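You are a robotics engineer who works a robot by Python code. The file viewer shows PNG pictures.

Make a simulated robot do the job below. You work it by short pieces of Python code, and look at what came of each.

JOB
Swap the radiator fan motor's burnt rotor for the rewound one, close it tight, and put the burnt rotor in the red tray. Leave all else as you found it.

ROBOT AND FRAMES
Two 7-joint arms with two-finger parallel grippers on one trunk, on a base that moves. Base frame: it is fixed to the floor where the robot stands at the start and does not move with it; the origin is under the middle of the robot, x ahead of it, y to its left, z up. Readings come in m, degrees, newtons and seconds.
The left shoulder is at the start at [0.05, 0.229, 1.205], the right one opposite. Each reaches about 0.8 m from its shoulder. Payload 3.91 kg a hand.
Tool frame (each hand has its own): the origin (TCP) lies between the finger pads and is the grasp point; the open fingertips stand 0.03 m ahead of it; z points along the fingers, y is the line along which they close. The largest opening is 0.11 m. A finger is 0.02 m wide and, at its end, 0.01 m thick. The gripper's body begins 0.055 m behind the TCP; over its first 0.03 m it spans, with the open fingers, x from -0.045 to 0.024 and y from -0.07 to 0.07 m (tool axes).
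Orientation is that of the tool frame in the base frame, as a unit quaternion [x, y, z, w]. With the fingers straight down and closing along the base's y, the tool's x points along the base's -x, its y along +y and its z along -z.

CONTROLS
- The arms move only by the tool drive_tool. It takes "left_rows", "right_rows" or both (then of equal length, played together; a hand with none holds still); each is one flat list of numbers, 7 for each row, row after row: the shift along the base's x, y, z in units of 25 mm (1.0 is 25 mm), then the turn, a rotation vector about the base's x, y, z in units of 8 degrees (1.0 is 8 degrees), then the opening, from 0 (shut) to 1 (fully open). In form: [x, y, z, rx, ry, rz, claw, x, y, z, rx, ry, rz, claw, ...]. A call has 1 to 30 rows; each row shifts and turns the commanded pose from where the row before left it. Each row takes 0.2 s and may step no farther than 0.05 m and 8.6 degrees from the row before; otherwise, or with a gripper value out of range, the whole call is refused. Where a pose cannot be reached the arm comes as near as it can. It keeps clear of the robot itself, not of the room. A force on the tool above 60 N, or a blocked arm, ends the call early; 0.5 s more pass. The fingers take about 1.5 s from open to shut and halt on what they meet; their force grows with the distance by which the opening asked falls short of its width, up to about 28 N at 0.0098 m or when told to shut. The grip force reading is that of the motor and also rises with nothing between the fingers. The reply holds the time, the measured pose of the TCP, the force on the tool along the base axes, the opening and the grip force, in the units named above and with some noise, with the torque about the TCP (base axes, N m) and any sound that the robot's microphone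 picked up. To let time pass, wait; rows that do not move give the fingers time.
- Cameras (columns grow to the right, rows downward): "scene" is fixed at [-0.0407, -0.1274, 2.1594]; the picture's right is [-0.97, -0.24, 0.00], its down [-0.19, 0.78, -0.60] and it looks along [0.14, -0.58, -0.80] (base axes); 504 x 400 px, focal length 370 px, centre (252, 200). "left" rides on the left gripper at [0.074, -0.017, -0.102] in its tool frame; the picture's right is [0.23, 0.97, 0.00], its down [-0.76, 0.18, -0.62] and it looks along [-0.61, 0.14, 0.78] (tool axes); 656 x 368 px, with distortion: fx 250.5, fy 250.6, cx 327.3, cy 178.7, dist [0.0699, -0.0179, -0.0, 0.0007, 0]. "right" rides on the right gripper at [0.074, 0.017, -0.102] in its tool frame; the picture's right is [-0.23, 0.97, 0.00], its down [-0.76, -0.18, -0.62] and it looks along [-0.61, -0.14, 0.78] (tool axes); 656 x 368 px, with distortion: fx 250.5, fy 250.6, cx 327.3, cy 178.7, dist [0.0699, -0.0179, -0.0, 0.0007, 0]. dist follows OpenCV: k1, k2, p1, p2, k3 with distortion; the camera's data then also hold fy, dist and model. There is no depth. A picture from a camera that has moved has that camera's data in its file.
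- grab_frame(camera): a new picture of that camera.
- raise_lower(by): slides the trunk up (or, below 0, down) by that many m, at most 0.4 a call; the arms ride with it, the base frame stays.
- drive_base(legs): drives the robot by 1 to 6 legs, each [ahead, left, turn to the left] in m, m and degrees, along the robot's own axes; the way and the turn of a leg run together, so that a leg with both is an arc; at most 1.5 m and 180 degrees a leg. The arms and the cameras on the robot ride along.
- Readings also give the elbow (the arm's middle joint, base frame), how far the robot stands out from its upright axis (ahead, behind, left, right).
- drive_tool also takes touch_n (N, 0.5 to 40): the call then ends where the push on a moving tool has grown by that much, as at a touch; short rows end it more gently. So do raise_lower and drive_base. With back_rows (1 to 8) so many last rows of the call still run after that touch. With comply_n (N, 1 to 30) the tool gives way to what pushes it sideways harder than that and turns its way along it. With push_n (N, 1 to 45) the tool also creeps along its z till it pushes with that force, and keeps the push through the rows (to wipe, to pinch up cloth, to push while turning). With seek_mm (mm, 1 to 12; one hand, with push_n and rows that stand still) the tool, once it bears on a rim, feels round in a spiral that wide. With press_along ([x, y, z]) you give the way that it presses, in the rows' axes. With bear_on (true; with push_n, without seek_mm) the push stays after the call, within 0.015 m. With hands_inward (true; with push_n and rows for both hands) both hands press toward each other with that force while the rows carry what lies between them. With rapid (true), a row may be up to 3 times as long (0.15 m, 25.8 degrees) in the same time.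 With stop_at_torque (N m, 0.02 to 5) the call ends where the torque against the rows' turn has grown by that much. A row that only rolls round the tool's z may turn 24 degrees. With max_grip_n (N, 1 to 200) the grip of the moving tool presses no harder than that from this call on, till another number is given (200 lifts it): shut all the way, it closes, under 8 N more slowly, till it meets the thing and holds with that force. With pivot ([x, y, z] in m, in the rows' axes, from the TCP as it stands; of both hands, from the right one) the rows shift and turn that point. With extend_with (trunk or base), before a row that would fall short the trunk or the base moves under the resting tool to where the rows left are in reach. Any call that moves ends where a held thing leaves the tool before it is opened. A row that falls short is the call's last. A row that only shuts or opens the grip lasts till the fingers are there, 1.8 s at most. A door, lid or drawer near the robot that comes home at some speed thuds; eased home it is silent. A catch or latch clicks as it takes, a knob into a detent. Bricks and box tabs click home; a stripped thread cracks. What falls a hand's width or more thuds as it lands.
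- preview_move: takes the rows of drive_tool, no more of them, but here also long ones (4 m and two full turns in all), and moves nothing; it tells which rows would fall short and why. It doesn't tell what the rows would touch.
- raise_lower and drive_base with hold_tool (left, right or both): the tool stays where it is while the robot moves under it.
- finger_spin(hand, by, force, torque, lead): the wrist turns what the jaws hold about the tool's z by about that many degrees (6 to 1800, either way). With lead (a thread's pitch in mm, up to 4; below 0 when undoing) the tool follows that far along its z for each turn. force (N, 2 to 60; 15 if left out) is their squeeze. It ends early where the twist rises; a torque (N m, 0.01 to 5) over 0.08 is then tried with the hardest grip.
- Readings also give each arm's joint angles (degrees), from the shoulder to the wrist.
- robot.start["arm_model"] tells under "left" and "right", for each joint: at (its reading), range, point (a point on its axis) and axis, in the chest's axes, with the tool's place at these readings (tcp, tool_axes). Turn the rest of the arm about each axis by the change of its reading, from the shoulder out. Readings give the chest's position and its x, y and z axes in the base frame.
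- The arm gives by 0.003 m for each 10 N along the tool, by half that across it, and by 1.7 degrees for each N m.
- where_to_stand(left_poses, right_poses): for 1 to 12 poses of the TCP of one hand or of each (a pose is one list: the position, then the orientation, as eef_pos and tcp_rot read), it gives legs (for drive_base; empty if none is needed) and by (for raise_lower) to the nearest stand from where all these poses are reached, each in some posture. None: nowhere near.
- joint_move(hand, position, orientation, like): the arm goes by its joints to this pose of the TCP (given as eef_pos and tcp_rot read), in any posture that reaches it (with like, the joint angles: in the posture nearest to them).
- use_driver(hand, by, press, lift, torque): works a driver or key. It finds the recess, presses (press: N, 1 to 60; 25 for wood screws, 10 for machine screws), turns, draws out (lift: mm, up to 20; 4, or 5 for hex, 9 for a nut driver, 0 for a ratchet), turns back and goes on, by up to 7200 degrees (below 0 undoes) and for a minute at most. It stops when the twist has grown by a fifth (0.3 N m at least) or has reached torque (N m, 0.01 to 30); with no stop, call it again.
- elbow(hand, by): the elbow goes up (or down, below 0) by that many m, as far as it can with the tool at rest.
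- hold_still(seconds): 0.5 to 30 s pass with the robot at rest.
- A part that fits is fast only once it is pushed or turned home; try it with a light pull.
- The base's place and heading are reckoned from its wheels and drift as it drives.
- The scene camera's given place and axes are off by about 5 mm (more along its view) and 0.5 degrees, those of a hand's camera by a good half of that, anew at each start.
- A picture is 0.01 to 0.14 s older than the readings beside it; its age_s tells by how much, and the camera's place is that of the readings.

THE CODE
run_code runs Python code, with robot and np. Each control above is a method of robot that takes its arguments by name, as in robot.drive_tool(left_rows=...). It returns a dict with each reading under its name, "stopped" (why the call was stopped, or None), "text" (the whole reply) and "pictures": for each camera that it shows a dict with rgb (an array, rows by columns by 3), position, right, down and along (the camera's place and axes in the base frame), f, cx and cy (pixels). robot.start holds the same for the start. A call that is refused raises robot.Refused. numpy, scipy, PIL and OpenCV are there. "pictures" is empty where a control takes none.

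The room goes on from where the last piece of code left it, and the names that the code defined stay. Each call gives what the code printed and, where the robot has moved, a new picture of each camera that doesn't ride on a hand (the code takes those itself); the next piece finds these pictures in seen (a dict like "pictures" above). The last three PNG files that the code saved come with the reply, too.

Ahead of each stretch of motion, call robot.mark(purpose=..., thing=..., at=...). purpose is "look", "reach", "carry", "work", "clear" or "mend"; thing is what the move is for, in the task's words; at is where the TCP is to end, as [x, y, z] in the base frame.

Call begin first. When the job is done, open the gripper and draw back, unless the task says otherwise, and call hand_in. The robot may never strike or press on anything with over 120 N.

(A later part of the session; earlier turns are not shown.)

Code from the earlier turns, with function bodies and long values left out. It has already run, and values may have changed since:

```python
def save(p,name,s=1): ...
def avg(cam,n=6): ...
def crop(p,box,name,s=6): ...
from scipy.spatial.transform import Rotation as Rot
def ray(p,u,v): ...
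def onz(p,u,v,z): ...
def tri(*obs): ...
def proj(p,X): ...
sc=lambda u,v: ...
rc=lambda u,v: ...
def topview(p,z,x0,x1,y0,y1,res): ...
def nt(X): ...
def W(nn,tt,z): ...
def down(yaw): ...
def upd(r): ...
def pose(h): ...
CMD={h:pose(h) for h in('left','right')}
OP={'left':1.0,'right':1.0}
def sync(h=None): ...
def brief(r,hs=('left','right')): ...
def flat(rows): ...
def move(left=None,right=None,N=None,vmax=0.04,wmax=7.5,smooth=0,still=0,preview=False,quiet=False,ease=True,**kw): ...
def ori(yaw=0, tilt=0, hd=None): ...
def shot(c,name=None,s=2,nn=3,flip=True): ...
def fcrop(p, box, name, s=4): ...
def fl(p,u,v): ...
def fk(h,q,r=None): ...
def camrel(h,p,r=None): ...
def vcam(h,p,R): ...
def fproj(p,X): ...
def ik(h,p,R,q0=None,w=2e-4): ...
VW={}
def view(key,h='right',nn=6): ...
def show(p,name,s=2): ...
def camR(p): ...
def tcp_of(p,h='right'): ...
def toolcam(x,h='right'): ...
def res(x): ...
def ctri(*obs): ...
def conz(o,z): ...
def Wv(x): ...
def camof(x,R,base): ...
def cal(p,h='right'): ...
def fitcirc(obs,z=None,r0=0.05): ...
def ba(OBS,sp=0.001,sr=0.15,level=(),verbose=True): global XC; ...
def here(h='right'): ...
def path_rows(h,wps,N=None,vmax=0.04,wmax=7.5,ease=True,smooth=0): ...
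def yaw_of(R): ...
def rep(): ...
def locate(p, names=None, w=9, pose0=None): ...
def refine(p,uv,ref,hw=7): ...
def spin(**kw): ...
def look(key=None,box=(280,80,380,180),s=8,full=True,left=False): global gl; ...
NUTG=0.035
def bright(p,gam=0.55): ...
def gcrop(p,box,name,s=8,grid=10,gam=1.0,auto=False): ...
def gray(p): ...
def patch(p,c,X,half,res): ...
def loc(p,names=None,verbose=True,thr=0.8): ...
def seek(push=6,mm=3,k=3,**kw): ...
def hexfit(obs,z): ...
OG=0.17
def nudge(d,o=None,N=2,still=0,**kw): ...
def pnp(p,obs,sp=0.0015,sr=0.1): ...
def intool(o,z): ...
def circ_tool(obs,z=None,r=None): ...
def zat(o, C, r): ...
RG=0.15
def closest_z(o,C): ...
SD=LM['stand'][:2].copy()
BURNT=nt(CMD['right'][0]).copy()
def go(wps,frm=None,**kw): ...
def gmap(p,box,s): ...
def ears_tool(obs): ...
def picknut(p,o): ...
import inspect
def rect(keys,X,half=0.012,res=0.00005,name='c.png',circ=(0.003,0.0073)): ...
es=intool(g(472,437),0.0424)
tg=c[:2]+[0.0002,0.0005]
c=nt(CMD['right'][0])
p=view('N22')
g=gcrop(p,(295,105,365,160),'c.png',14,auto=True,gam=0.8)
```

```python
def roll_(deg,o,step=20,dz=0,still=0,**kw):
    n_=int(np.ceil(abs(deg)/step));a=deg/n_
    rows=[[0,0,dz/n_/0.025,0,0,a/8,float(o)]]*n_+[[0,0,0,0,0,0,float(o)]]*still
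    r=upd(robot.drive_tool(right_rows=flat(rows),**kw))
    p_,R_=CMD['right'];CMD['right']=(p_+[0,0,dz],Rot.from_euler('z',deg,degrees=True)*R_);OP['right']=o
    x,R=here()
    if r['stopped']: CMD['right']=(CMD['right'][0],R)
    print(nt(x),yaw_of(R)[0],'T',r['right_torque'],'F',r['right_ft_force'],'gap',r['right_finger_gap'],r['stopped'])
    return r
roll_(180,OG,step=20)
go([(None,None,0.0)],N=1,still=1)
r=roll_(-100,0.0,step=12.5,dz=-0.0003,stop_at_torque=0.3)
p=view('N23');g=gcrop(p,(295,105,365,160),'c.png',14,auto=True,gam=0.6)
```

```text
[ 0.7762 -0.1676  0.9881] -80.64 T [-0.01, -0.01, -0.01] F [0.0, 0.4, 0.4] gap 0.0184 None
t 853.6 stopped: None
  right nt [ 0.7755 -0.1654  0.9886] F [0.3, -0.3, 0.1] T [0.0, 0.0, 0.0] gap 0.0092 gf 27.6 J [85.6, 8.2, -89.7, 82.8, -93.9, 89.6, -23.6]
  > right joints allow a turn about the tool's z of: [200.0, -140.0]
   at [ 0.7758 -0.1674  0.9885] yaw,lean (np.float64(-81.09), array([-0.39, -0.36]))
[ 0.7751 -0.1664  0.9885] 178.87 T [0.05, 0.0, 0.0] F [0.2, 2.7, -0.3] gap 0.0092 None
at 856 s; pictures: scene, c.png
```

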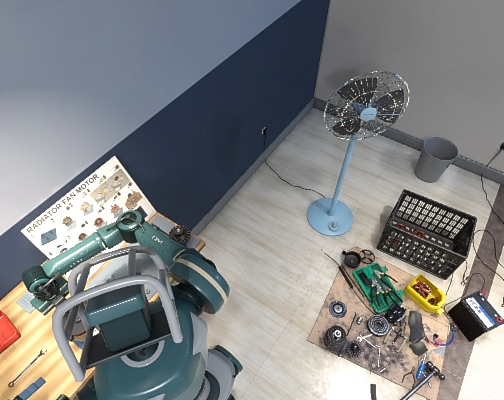

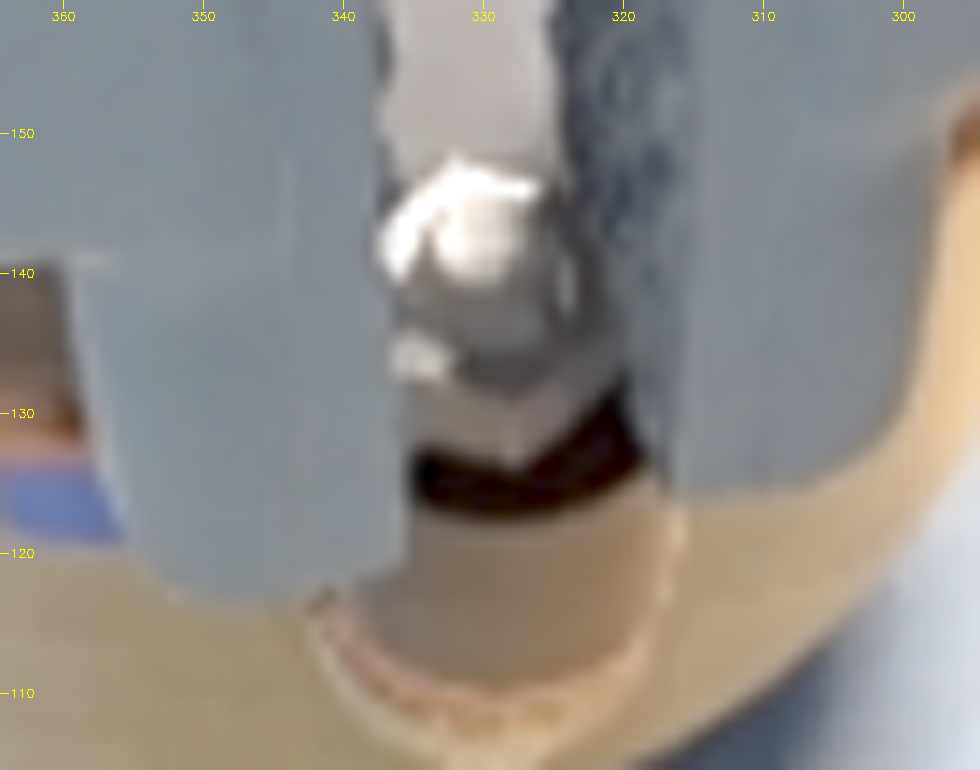

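```python
tot=1440
for i in range(8):
    r=roll_(-10,0.0,step=5,stop_at_torque=0.4);tot+=10;print(tot)
    if r['stopped'] or r['right_finger_gap']>0.0098: break
p=view('N24');g=gcrop(p,(295,105,365,160),'c.png',14,auto=True,gam=0.6)
```

```text
[ 0.7751 -0.1645  0.9882] 168.65 T [0.04, -0.04, 0.03] F [0.3, 2.5, 0.3] gap 0.0092 None
1450
[ 0.7755 -0.1648  0.9894] 158.62 T [0.02, 0.03, -0.01] F [-0.9, 2.5, 0.0] gap 0.0092 None
1460
[ 0.7755 -0.1659  0.9878] 148.95 T [0.0, 0.04, 0.02] F [-1.0, 2.5, -1.1] gap 0.0092 None
1470
[ 0.7753 -0.1657  0.9874] 138.81 T [0.08, 0.06, 0.03] F [-0.9, 3.8, 0.1] gap 0.0092 None
1480
[ 0.7749 -0.1651  0.9899] 128.96 T [0.02, 0.0, 0.01] F [-0.3, 3.5, 0.1] gap 0.0092 None
1490
[ 0.7751 -0.1655  0.9891] 118.91 T [0.15, 0.08, 0.02] F [1.0, 1.8, -0.3] gap 0.0092 None
1500
[ 0.7767 -0.1652  0.9881] 109.12 T [0.01, -0.02, 0.01] F [0.3, 3.6, 0.5] gap 0.0092 None
1510
[ 0.7755 -0.1647  0.9882] 98.95 T [0.12, -0.04, 0.06] F [2.5, 5.0, 0.5] gap 0.0092 None
1520
at 861 s; pictures: scene, c.png
```

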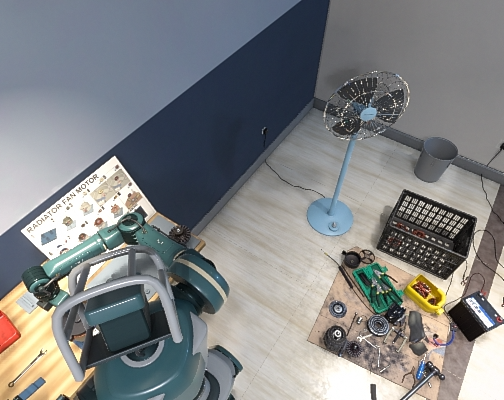

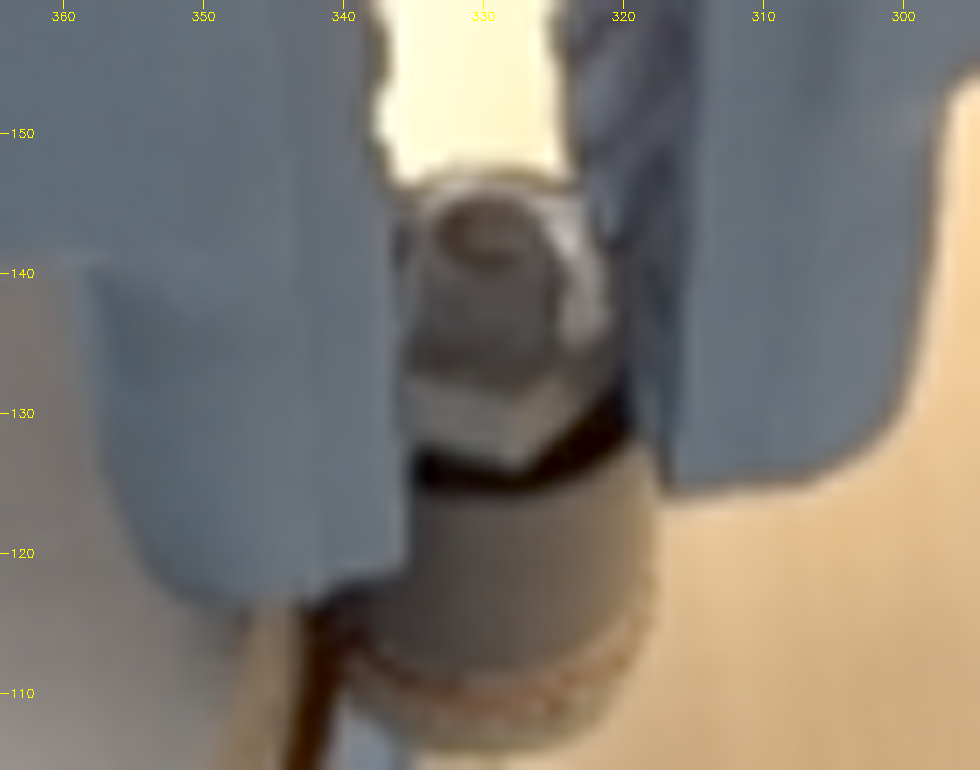

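```python
go([(None,None,OG)],N=1,quiet=True)
roll_(120,OG,step=20)
go([(None,None,0.0)],N=1,still=1)
for i in range(6):
    r=roll_(-10,0.0,step=5,stop_at_torque=0.45);tot+=10;print(tot)
    if r['stopped'] or r['right_finger_gap']>0.0096: break
p=view('N25');g=gcrop(p,(295,105,365,160),'c.png',14,auto=True,gam=0.6)
```

```text
at [ 0.7741 -0.1659  0.9894] yaw,lean (np.float64(98.74), array([0.23, 0.36]))
[ 0.7757 -0.1662  0.9884] -140.59 T [0.0, 0.02, -0.02] F [0.4, 0.4, 0.2] gap 0.018 None
t 864.5 stopped: None
  right nt [ 0.7755 -0.1661  0.9892] F [-0.7, 1.0, 0.2] T [0.0, -0.03, 0.02] gap 0.0093 gf 28.6 J [84.7, 8.4, -88.3, 82.8, -94.9, 90.2, 36.2]
  > right joints allow a turn about the tool's z of: [140.0, -200.0]
   at [ 0.777  -0.1664  0.9898] yaw,lean (np.float64(-141.13), array([-0.39,  0.25]))
[ 0.7766 -0.1656  0.99  ] -151.13 T [0.04, -0.01, 0.01] F [0.0, 0.1, -0.1] gap 0.0093 None
1530
[ 0.776  -0.1653  0.9895] -161.29 T [0.03, -0.03, 0.0] F [0.0, 0.0, 0.4] gap 0.0093 None
1540
[ 0.7769 -0.1665  0.9892] -171.08 T [0.03, -0.05, 0.02] F [2.4, 0.3, 0.7] gap 0.0093 None
1550
[ 0.7763 -0.1668  0.9889] 178.71 T [-0.03, -0.14, 0.01] F [2.9, -1.8, 0.0] gap 0.0093 None
1560
[ 0.776  -0.1656  0.9884] 168.67 T [-0.07, 0.01, 0.01] F [1.8, -1.4, 3.1] gap 0.0093 None
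1570
[ 0.7751 -0.1664  0.9885] 158.63 T [-0.05, 0.03, -0.02] F [-0.6, -1.9, 1.0] gap 0.0093 None
1580
at 869 s; pictures: scene, c.png
```

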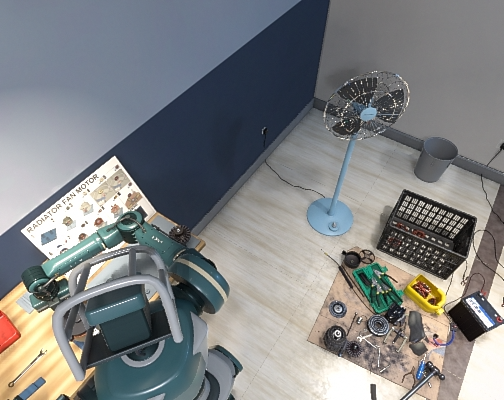

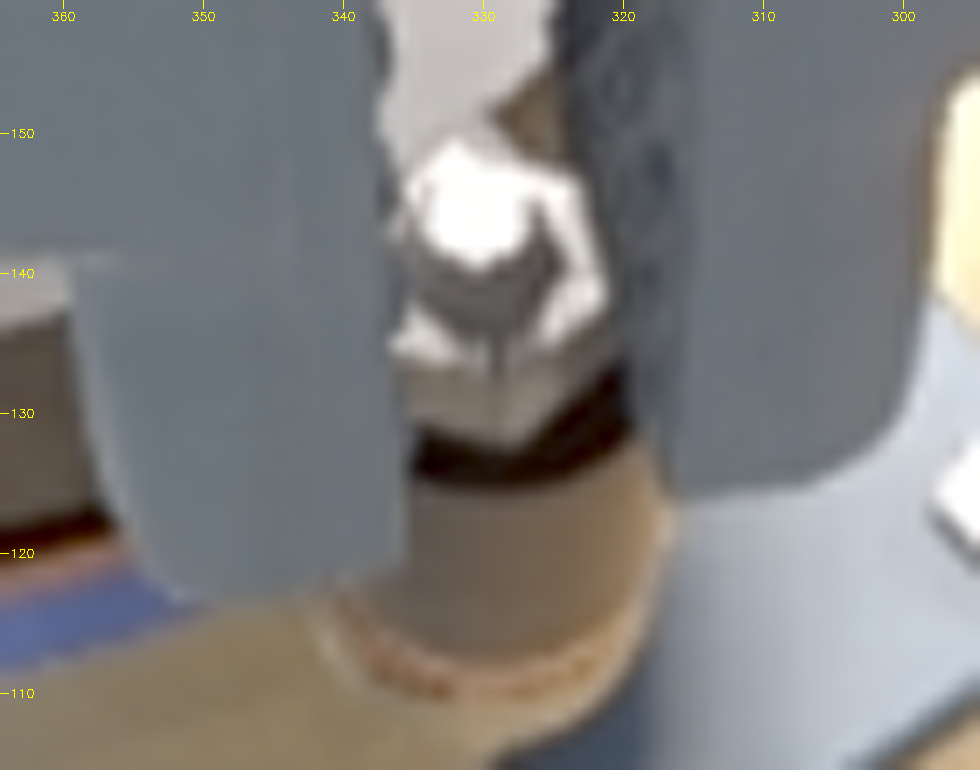

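```python
r=roll_(-70,0.0,step=7,stop_at_torque=0.12);tot+=70
brief(r,['right'])
p=view('N26');g=gcrop(p,(295,105,365,160),'c.png',14,auto=True,gam=0.6)
q=avg('left',8);gl=gcrop(q,(250,110,310,160),'l.png',14)
```

```text
[ 0.7757 -0.1669  0.9873] 100.38 T [0.02, 0.03, -0.06] F [0.1, -0.3, -0.3] gap 0.0093 stopped in row 9 (right hand): the torque grew by the amount asked; the commanded pose is now the measured one
t 871.4 stopped: stopped in row 9 (right hand): the torque grew by the amount asked; the commanded pose is now the measured one
  right nt [ 0.7743 -0.1664  0.9881] F [0.1, -0.3, -0.3] T [0.02, 0.03, -0.06] gap 0.0093 gf 28.0 J [81.8, 8.7, -84.9, 84.0, -98.8, 92.6, 155.1]
  > right joints allow a turn about the tool's z of: [20.0, -320.0]
  > stopped in row 9 (right hand): the torque grew by the amount asked; the commanded pose is now the measured one
at 871 s; pictures: scene, c.png, l.png
```

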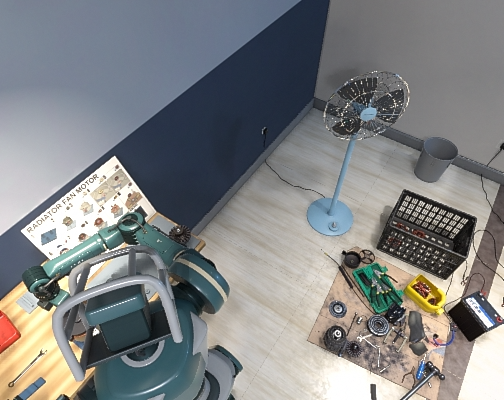

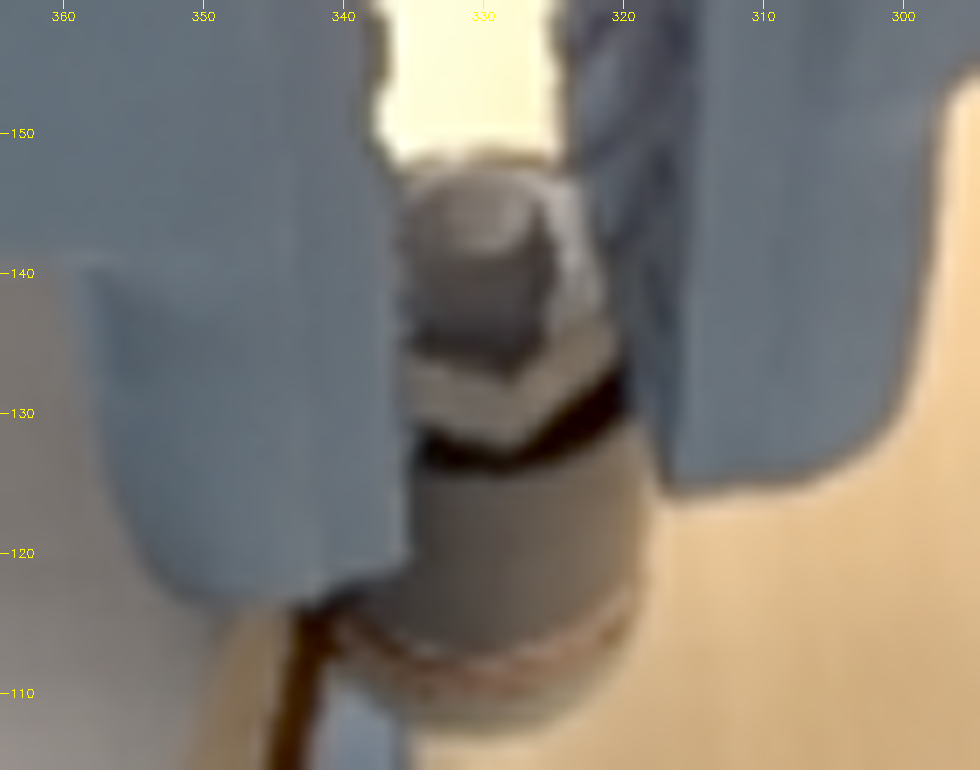

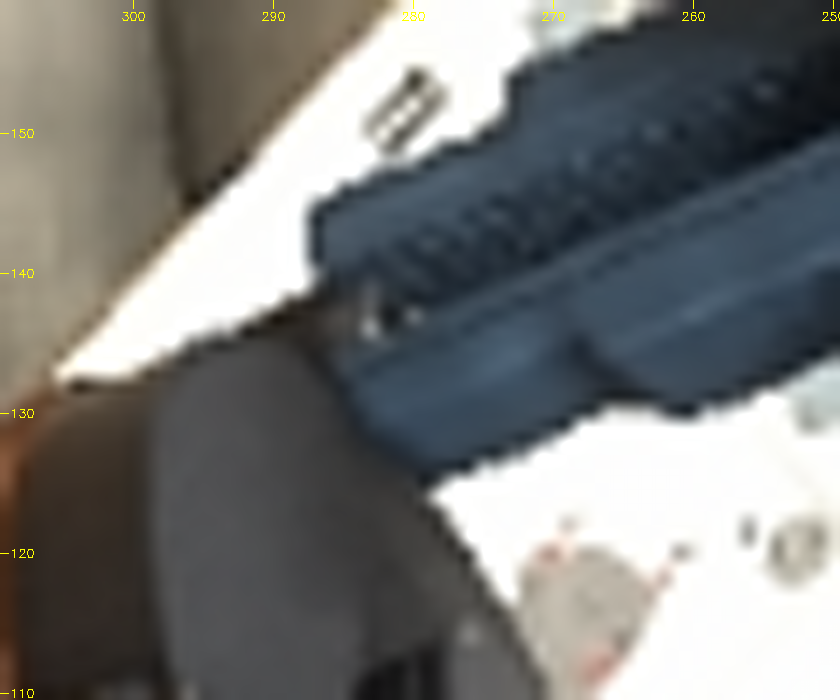

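```python
r=roll_(-16,0.0,step=8,stop_at_torque=0.45)
p=view('N27');g=gcrop(p,(295,105,365,160),'c.png',14,auto=True,gam=0.6)
```

```text
[ 0.7765 -0.1664  0.9887] 84.84 T [0.02, -0.03, 0.23] F [0.2, -0.4, 1.7] gap 0.0093 None
at 872 s; pictures: scene, c.png
```

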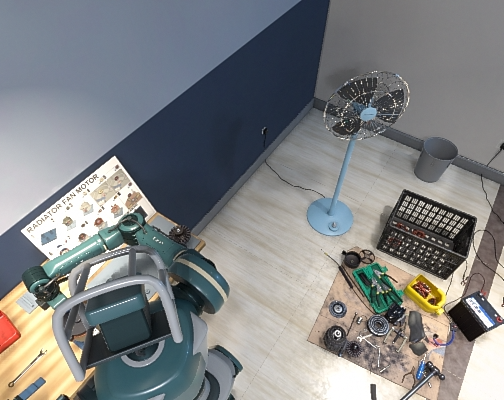

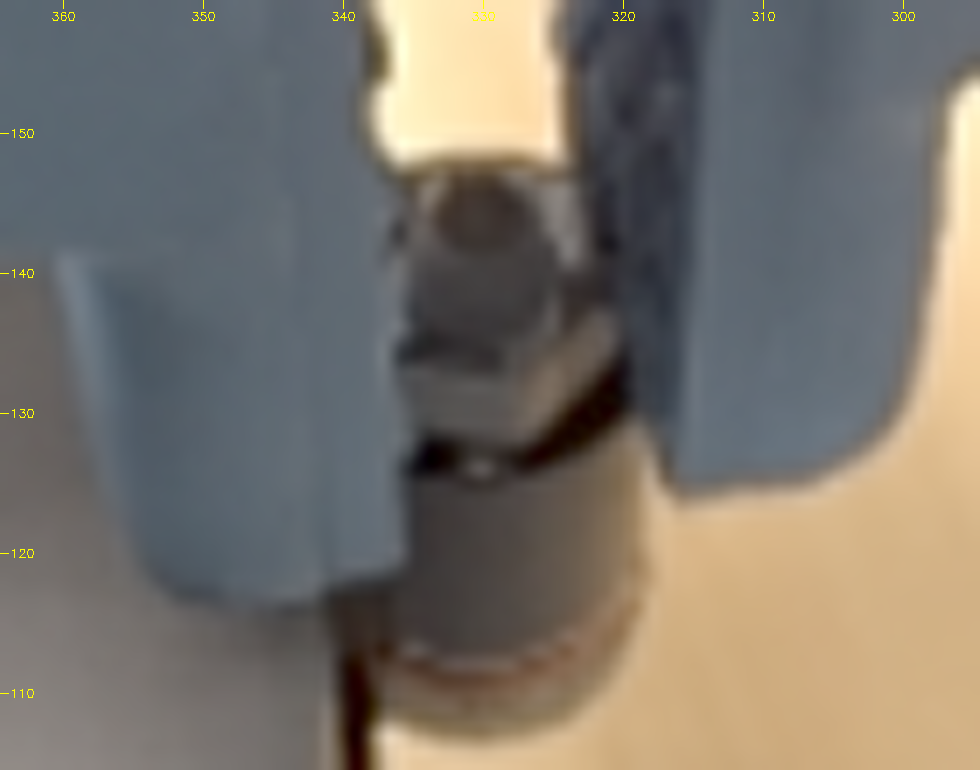

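```python
for k in ['R4','R5','R6','R7']:
    q=VW[k];print(k,nt(q['tcp']),yaw_of(q['R']),q['gap'])
gcrop(VW['R5'],(295,105,365,160),'a.png',10,auto=True,gam=0.6)
gcrop(VW['R6'],(295,105,365,160),'b.png',10,auto=True,gam=0.6)
```

```text
R4 [ 0.686  -0.2181  1.0086] (np.float64(-3.14), array([ 0.22, -0.66])) 0.0214
R5 [ 0.6912 -0.2217  0.9893] (np.float64(-3.03), array([-0.15,  0.21])) 0.0205
R6 [ 0.6892 -0.2218  0.9881] (np.float64(27.52), array([-0.04,  0.36])) 0.0173
R7 [ 0.6406 -0.4262  0.9073] (np.float64(0.03), array([0.05, 0.36])) 0.0096
at 872 s; pictures: a.png, b.png
```

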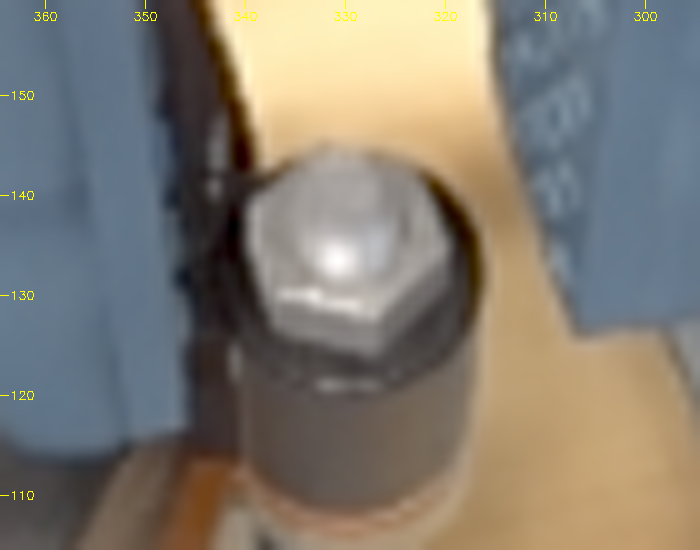

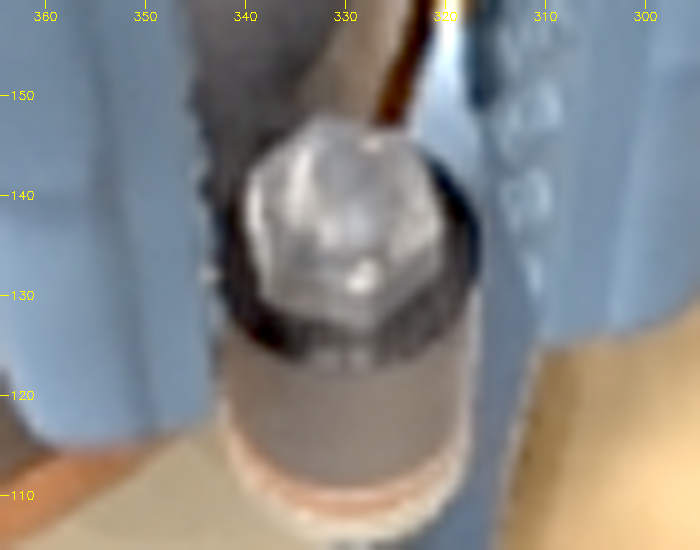

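```python
gT3=gcrop(VW['N3'],(0,150,150,290),'a.png',7)
gT11=gcrop(VW['N11'],(0,60,130,245),'b.png',6)
gT18=gcrop(VW['N18'],(450,115,656,235),'c.png',6)
```

```text
at 872 s; pictures: a.png, b.png, c.png
```

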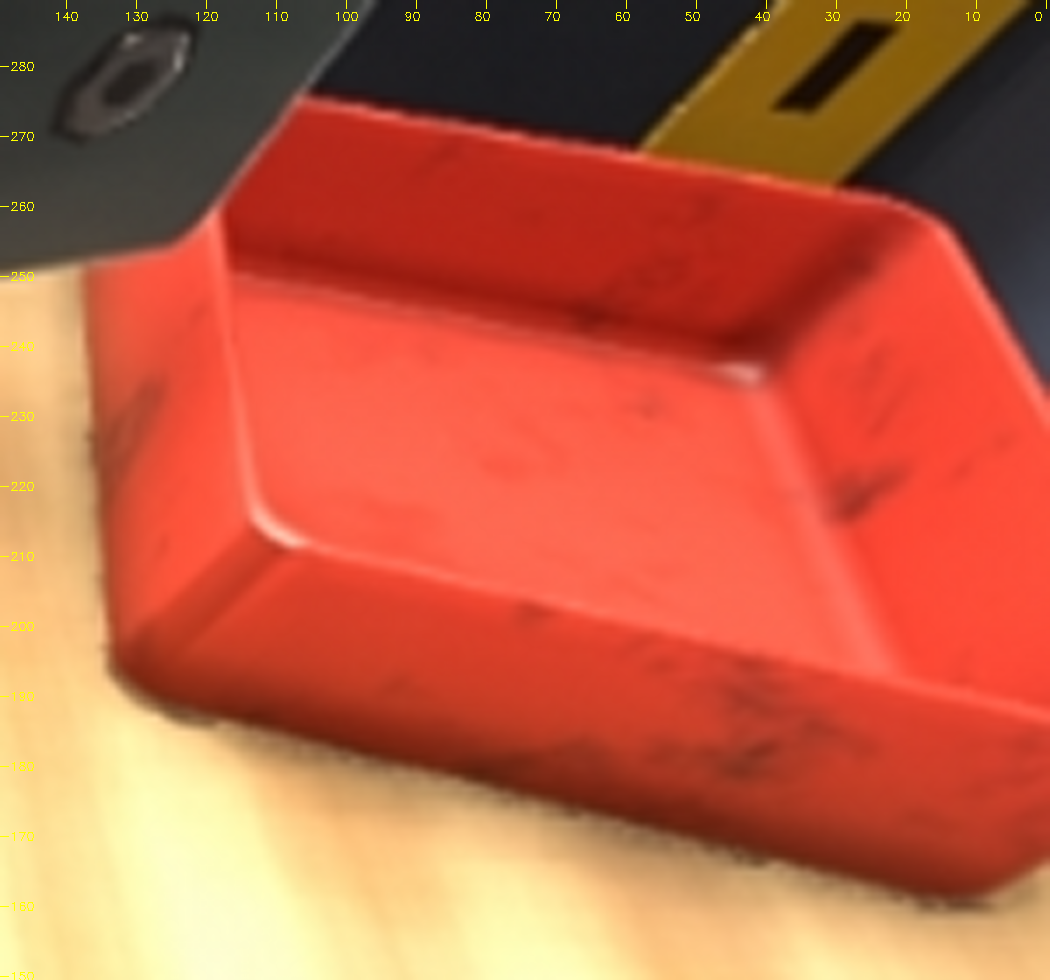

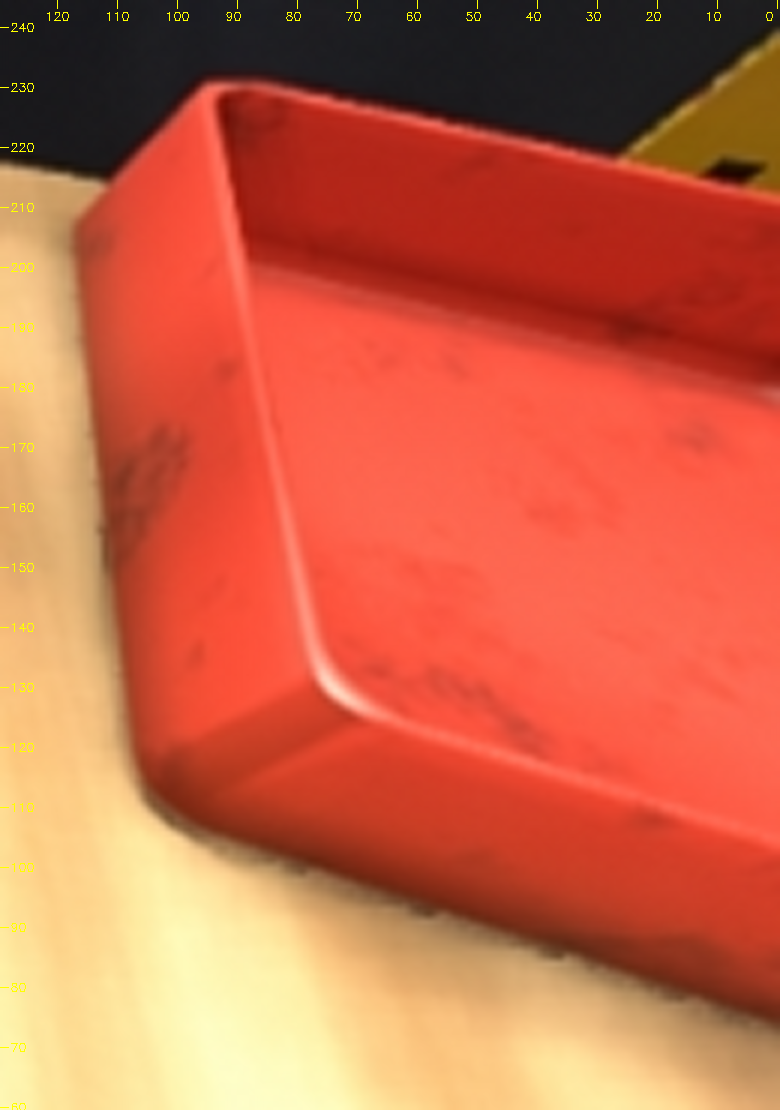

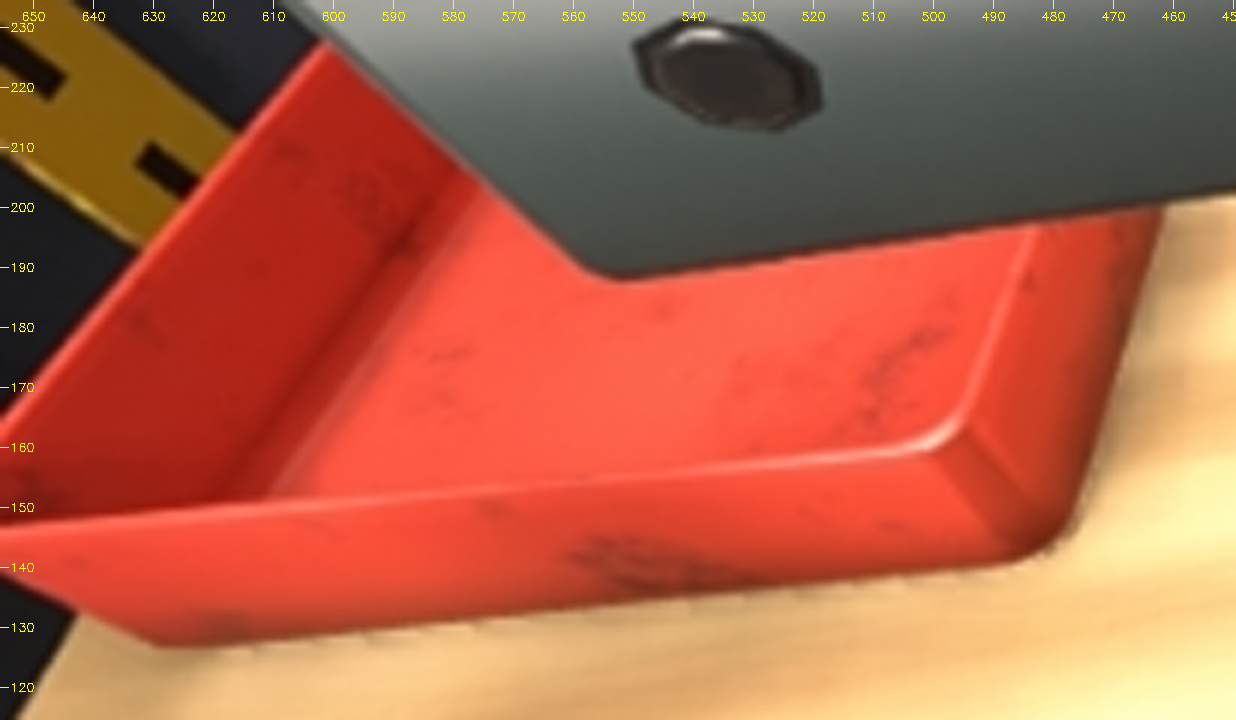

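```python
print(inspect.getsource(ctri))
print('rim near-right',ctri([gT3(272,530),gT11(335,692),gT18(945,440)]))
print('floor mark',ctri([gT11(470,688),gT18(900,365)]))
print('floor mark2',ctri([gT11(400,360),gT18(440,380),gT3(370,350)]))
print('wall mark',ctri([gT11(625,328),gT18(402,245),gT3(590,320)]))
```

```text
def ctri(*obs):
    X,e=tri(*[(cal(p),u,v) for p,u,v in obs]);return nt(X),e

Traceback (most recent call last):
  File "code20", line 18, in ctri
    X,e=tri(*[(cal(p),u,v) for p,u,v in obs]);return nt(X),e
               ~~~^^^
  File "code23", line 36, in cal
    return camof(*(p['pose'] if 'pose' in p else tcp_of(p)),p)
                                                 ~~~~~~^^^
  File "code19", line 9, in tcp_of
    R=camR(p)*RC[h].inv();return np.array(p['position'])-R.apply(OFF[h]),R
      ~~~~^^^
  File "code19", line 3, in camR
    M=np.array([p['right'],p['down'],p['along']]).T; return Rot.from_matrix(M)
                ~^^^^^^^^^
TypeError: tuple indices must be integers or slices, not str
at 872 s; pictures: none, as the robot has not moved
```

```python
X,e=ctri(gT3(272,530),gT11(335,692),gT18(945,440));print('rim near-right',X,e);zr=X[2]
print('floor mark',ctri(gT11(470,688),gT18(900,365)))
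print('floor mark2',ctri(gT11(400,360),gT18(440,380),gT3(370,350)))
print('wall mark',ctri(gT11(625,328),gT18(402,245),gT3(590,320)))
for nm,os_ in dict(near=[gT3(215,230),gT3(250,490),gT11(210,110),gT11(312,630),gT18(10,527),gT18(880,455)],right=[gT3(330,548),gT3(1040,712),gT11(400,722),gT11(770,840),gT18(1030,235)],left=[gT3(310,100),gT3(860,195),gT11(280,85),gT11(770,195),gT18(5,420),gT18(325,45)],far=[gT3(960,245),gT3(1045,415)]).items():
    print(nm,[conz(o,zr)[:2] for o in os_])
```

```text
rim near-right [ 0.8861 -0.0183  0.8919] [0.0004, 0.0009, 0.0005]
floor mark (array([ 0.9148, -0.0019,  0.881 ]), [0.0003, 0.0003])
floor mark2 (array([0.9487, 0.0927, 0.8588]), [0.0005, 0.0016, 0.0021])
wall mark (array([0.9896, 0.112 , 0.86  ]), [0.0008, 0.0003, 0.0007])
near [array([0.894 , 0.0678]), array([ 0.8845, -0.0095]), array([0.9013, 0.1139]), array([ 0.8868, -0.007 ]), array([0.9011, 0.1109]), array([ 0.8851, -0.0097])]
right [array([ 0.8932, -0.021 ]), array([ 0.9799, -0.0308]), array([ 0.8937, -0.0198]), array([ 0.9332, -0.0249]), array([ 0.9308, -0.0257])]
left [array([0.9206, 0.1214]), array([1.0092, 0.1118]), array([0.9153, 0.1254]), array([0.9877, 0.116 ]), array([0.9242, 0.1218]), array([1.014, 0.11 ])]
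far [array([1.0198, 0.0985]), array([1.0119, 0.0468])]
at 872 s; pictures: none, as the robot has not moved
```

```python
robot.mark(purpose='reach',thing='first cover nut',at=W(0.6896,-0.2209,0.989).tolist())
go([(None,None,0.19)],N=1,quiet=True)
c=nt(CMD['right'][0])
tg=np.array([0.6893,-0.2208])
go([((c[0],c[1],1.012),92,0.19),((0.76,-0.175,1.022),140,0.19),((0.725,-0.2,1.022),200,0.19),((tg[0]+0.003,tg[1]+0.002,1.02),255,0.19),((*tg,1.006),270,0.19)],vmax=0.03,smooth=1,quiet=True)
go([((*tg,0.998),270,0.19)],vmax=0.003,ease=False)
p=view('N28');g=gcrop(p,(295,105,365,160),'c.png',14,auto=True,gam=0.6);show(p,'r.png')
```

```text
at [ 0.7772 -0.1665  0.9886] yaw,lean (np.float64(84.72), array([0.62, 0.15]))
   at [ 0.6888 -0.2219  1.0032] yaw,lean (np.float64(-89.94), array([-0.05,  0.04]))
t 879.3 stopped: None
  right nt [ 0.6906 -0.2228  0.9962] F [0.5, 0.1, 0.8] T [0.0, 0.0, -0.01] gap 0.0204 gf 0.0 J [83.6, 21.7, -87.3, 110.7, -95.4, 92.4, -0.4]
  > right joints allow a turn about the tool's z of: [170.0, -170.0]
   at [ 0.6906 -0.2229  0.9972] yaw,lean (np.float64(-90.1), array([-0.01,  0.05]))
at 879 s; pictures: scene, c.png, r.png
```

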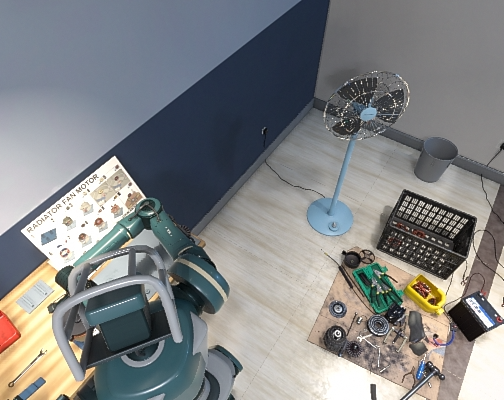

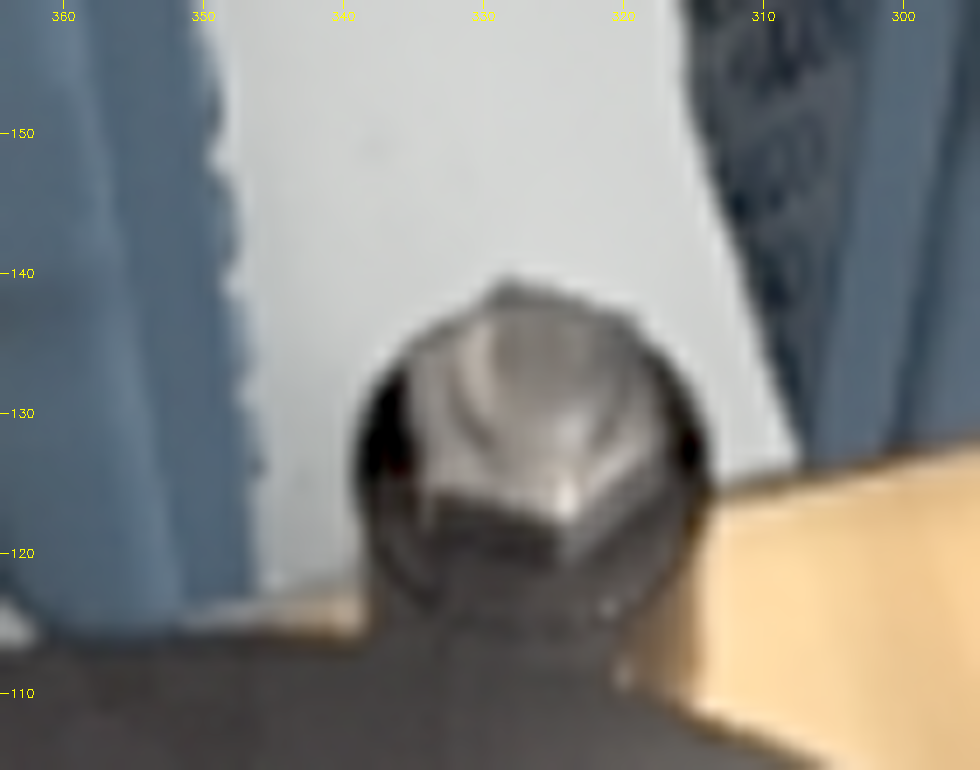

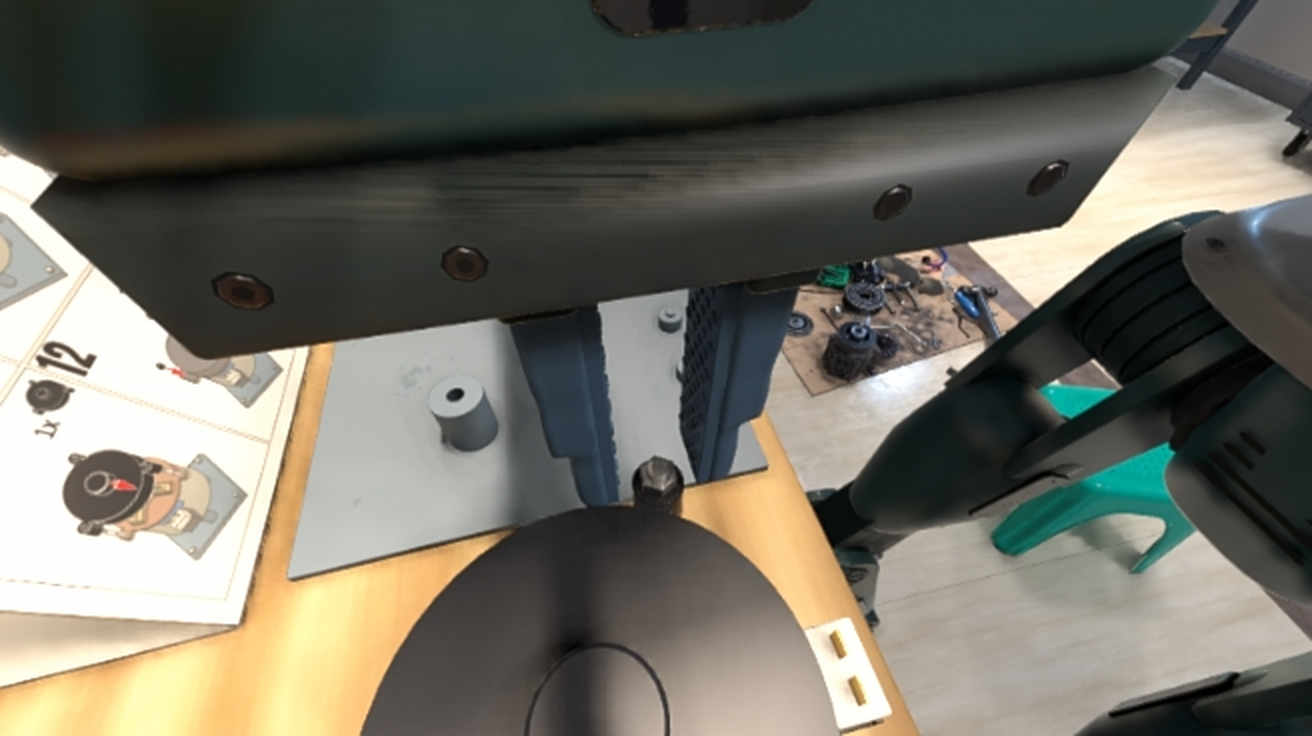

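```python
hx_=hexfit([g(505,280),g(635,322),g(672,440),g(565,522),g(432,488),g(405,365)],0.9629);print(hx_)
x=nt(here()[0]);c=nt(CMD['right'][0])
tg=c[:2]+0.7*(hx_[0][:2]-x[:2])
r=go([((*tg,c[2]-(x[2]-0.9893)),270,0.16)],vmax=0.003,ease=False,touch_n=4)
robot.mark(purpose='work',thing='first cover nut',at=W(0.6896,-0.2209,0.989).tolist())
r=go([(None,None,0.0)],N=1,still=1)
r=roll_(-14,0.0,step=7,stop_at_torque=0.45)
p=view('N29');g=gcrop(p,(295,105,365,160),'c.png',14,auto=True,gam=0.6)
```

```text
(array([ 0.6888, -0.2211,  0.9629]), np.float64(0.005812415197816288), np.float64(29.16552338441401), array([ -91., -152.,  149.,   89.,   29.,  -30.]))
t 880.5 stopped: None
  right nt [ 0.6885 -0.2204  0.9897] F [0.3, -0.6, 0.7] T [-0.03, 0.01, -0.02] gap 0.0174 gf 0.0 J [82.9, 21.5, -88.0, 110.9, -96.4, 91.7, 0.0]
  > right joints allow a turn about the tool's z of: [170.0, -170.0]
   at [ 0.6879 -0.222   0.9886] yaw,lean (np.float64(-90.18), array([ 0.02, -0.01]))
t 881.5 stopped: None
  right nt [ 0.6889 -0.2204  0.9897] F [0.9, 0.0, 0.7] T [-0.02, 0.0, -0.05] gap 0.0092 gf 28.2 J [82.9, 21.5, -88.0, 110.9, -96.5, 91.7, 0.1]
  > right joints allow a turn about the tool's z of: [170.0, -170.0]
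   at [ 0.6883 -0.222   0.9886] yaw,lean (np.float64(-90.28), array([0.12, 0.  ]))
[ 0.6895 -0.219   0.9883] -103.76 T [-0.02, -0.13, 0.14] F [1.7, -1.8, 0.0] gap 0.0098 None
at 882 s; pictures: scene, c.png
```

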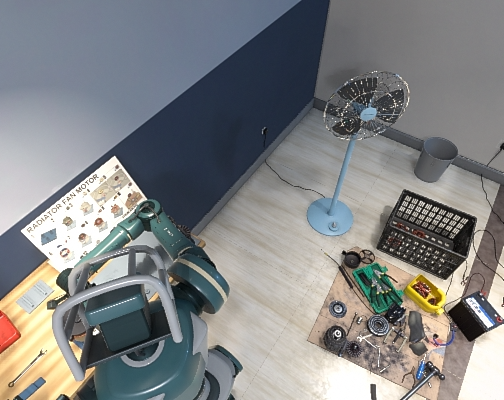

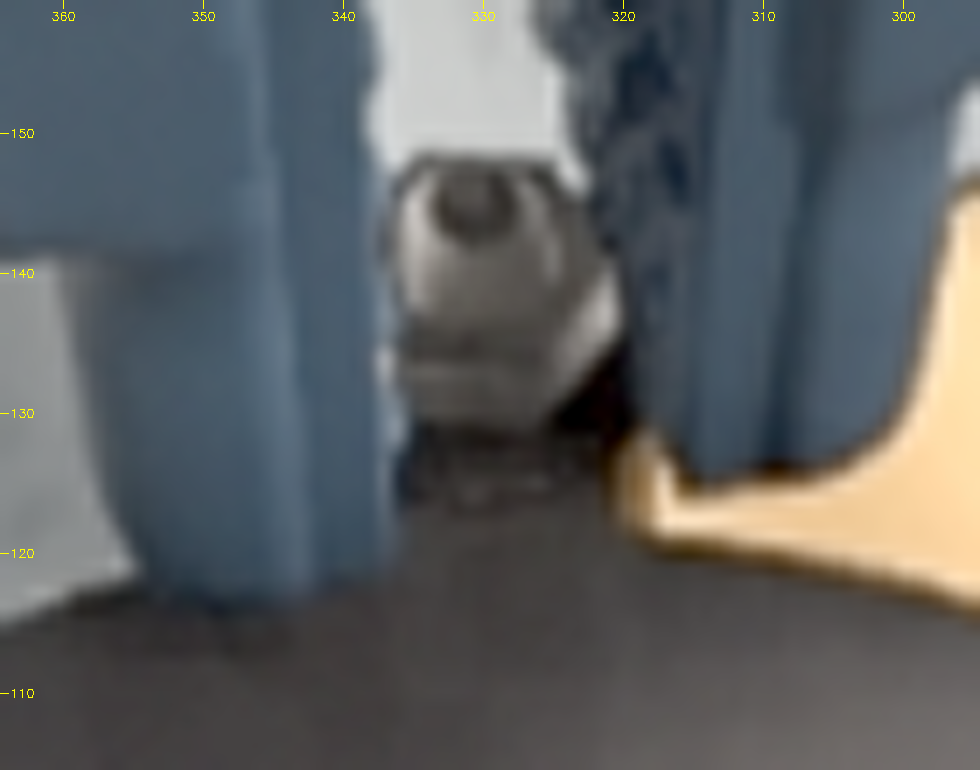

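```python
for k in ['rot0','rotgrip','rot115','rotst','nrot0','nrotin']:
    q=VW[k];print(k,nt(q['tcp']),nt(tcp_of(q)[0]),yaw_of(q['R']),q['gap'])
print(BURNT if 'BURNT' in globals() else None, SD)
show(VW['rot115'],'a.png');show(VW['rotst'],'b.png')
TC=np.array([0.9525,0.0455]);dirv=np.array([np.cos(np.radians(40)),np.sin(np.radians(40))])
TP=TC-0.035*dirv;print(TP)
c=nt(CMD['right'][0])
wp=[((c[0],c[1],1.015),-100,0.2),((0.68,-0.45,1.03),-40,0.42),((0.68,-0.617,1.01),0,0.42),((0.68,-0.617,0.959),0,0.42),((0.68,-0.617,1.01),0,RG),((0.70,-0.5,1.09),10,RG),((0.77,-0.25,1.10),ori(28,20),RG),((0.885,-0.02,1.04),ori(38,42),RG),((*TP,0.985),ori(40,46),RG),((*TP,0.928),ori(40,46),RG)]
rows=[];pp,RR=CMD['right']
for P_,R_,o_ in wp:
    R_=R_ if isinstance(R_,Rot) else ori(R_);P_=W(*P_)
    rows.append([*((P_-pp)/0.025),*((R_*RR.inv()).as_rotvec(degrees=True)/8),o_]);pp,RR=P_,R_
print(robot.preview_move(right_rows=flat(rows))['text'])
```

```text
rot0 [ 0.7136 -0.1659  0.9699] [ 0.7148 -0.1656  0.9688] (np.float64(-0.22), array([0., 0.])) 0.0458
rotgrip [ 0.7137 -0.1657  0.9701] [ 0.7148 -0.1655  0.9689] (np.float64(-0.22), array([0.11, 0.02])) 0.0337
rot115 [ 0.7157 -0.1652  1.0821] [ 0.716  -0.1646  1.084 ] (np.float64(-0.22), array([0., 0.])) 0.0337
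rotst [ 0.6785 -0.6183  0.9928] [ 0.6787 -0.6176  0.9932] (np.float64(-0.22), array([0., 0.])) 0.0337
nrot0 [ 0.7682 -0.3251  0.9594] [ 0.7707 -0.3257  0.9591] (np.float64(0.14), array([0., 0.])) 0.0445
nrotin [ 0.7153 -0.1662  0.9702] [ 0.7156 -0.1662  0.9692] (np.float64(0.14), array([0., 0.])) 0.0335
[ 0.6787 -0.6169  0.9593] [ 0.6796 -0.6173]
[0.9257 0.023 ]
every row is in reach
at 882 s; pictures: scene, a.png, b.png
```

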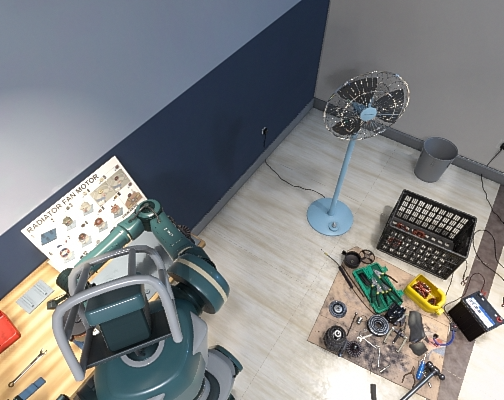

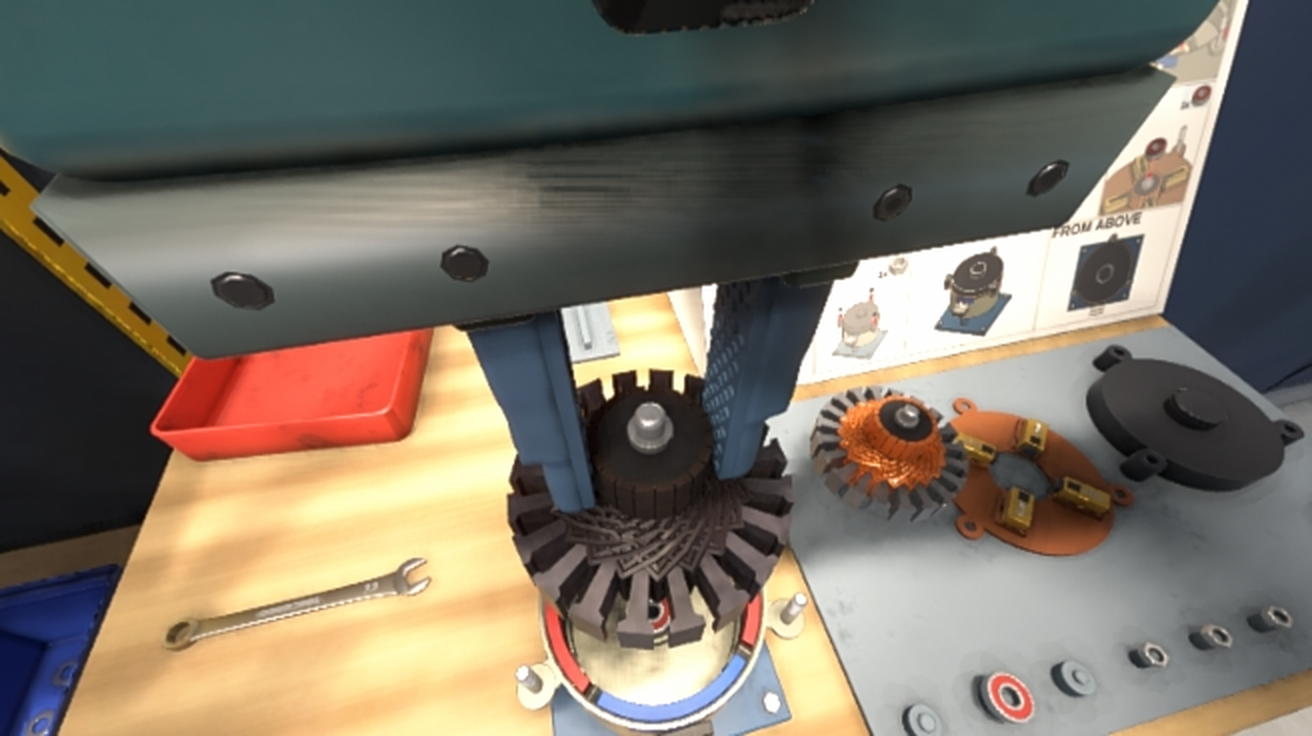

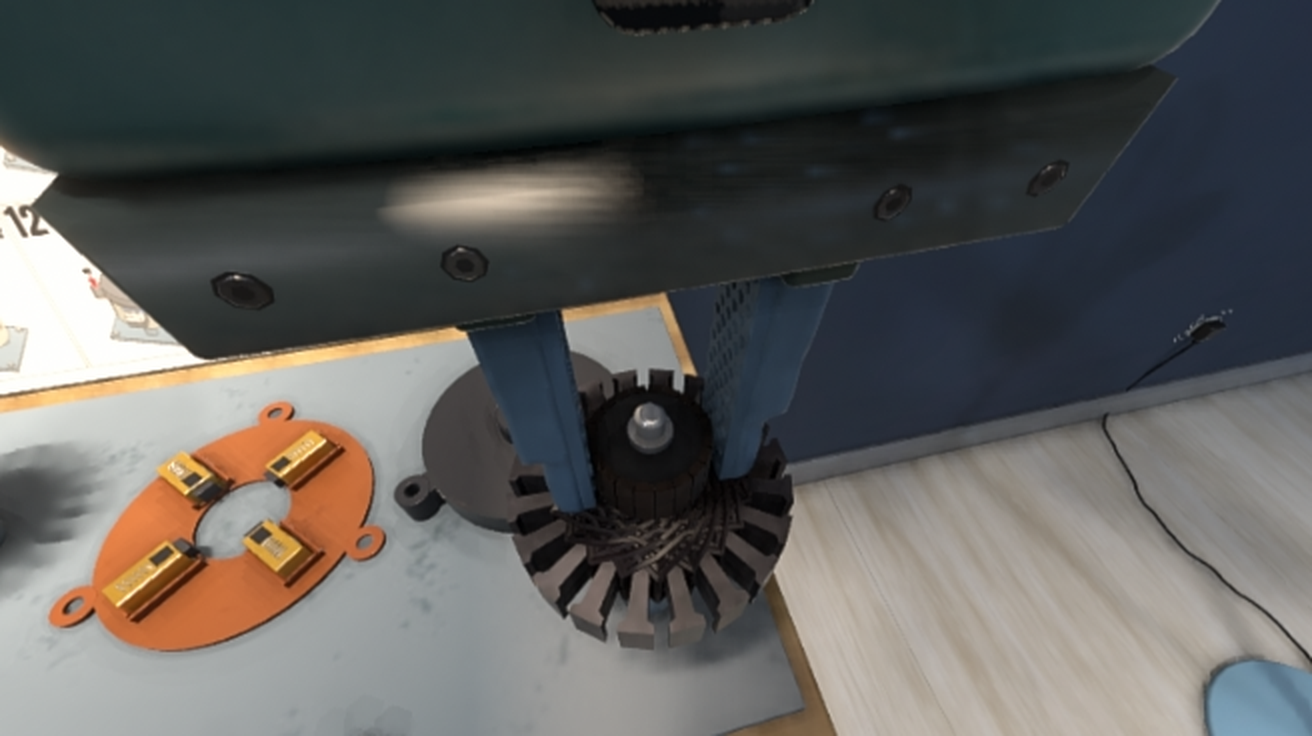

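```python
robot.mark(purpose='reach',thing='burnt rotor',at=W(0.6795,-0.617,0.959).tolist())
go([(None,None,0.19)],N=1,quiet=True)
c=nt(CMD['right'][0]);tg=np.array([0.6795,-0.6168])
go([((c[0],c[1],1.012),-101,0.19),((0.687,-0.27,1.028),-85,0.25),((0.682,-0.46,1.035),-35,0.42),((tg[0],tg[1]+0.015,1.025),-3,0.44),((*tg,1.0),0,0.44),((*tg,0.985),0,0.44)],vmax=0.035,smooth=2,quiet=True)
go([((*tg,0.975),0,0.44)],vmax=0.004,ease=False)
p=view('B1');show(p,'r.png');g=gcrop(p,(280,90,380,180),'c.png',9,auto=True,gam=0.6)
```

```text
at [ 0.6899 -0.2195  0.9881] yaw,lean (np.float64(-103.84), array([-0.31, -0.01]))
   at [ 0.6796 -0.6183  0.9822] yaw,lean (np.float64(-0.05), array([-0.14, -0.1 ]))
t 888.0 stopped: None
  right nt [ 0.6806 -0.6177  0.9735] F [0.2, -0.2, 0.0] T [0.01, 0.0, -0.03] gap 0.0481 gf 0.0 J [76.2, 88.0, -83.9, 114.9, -93.8, 83.4, -152.2]
  > right joints allow a turn about the tool's z of: [320.0, -20.0]
   at [ 0.6794 -0.6178  0.973 ] yaw,lean (np.float64(0.01), array([-0.16, -0.17]))
at 888 s; pictures: scene, r.png, c.png
```

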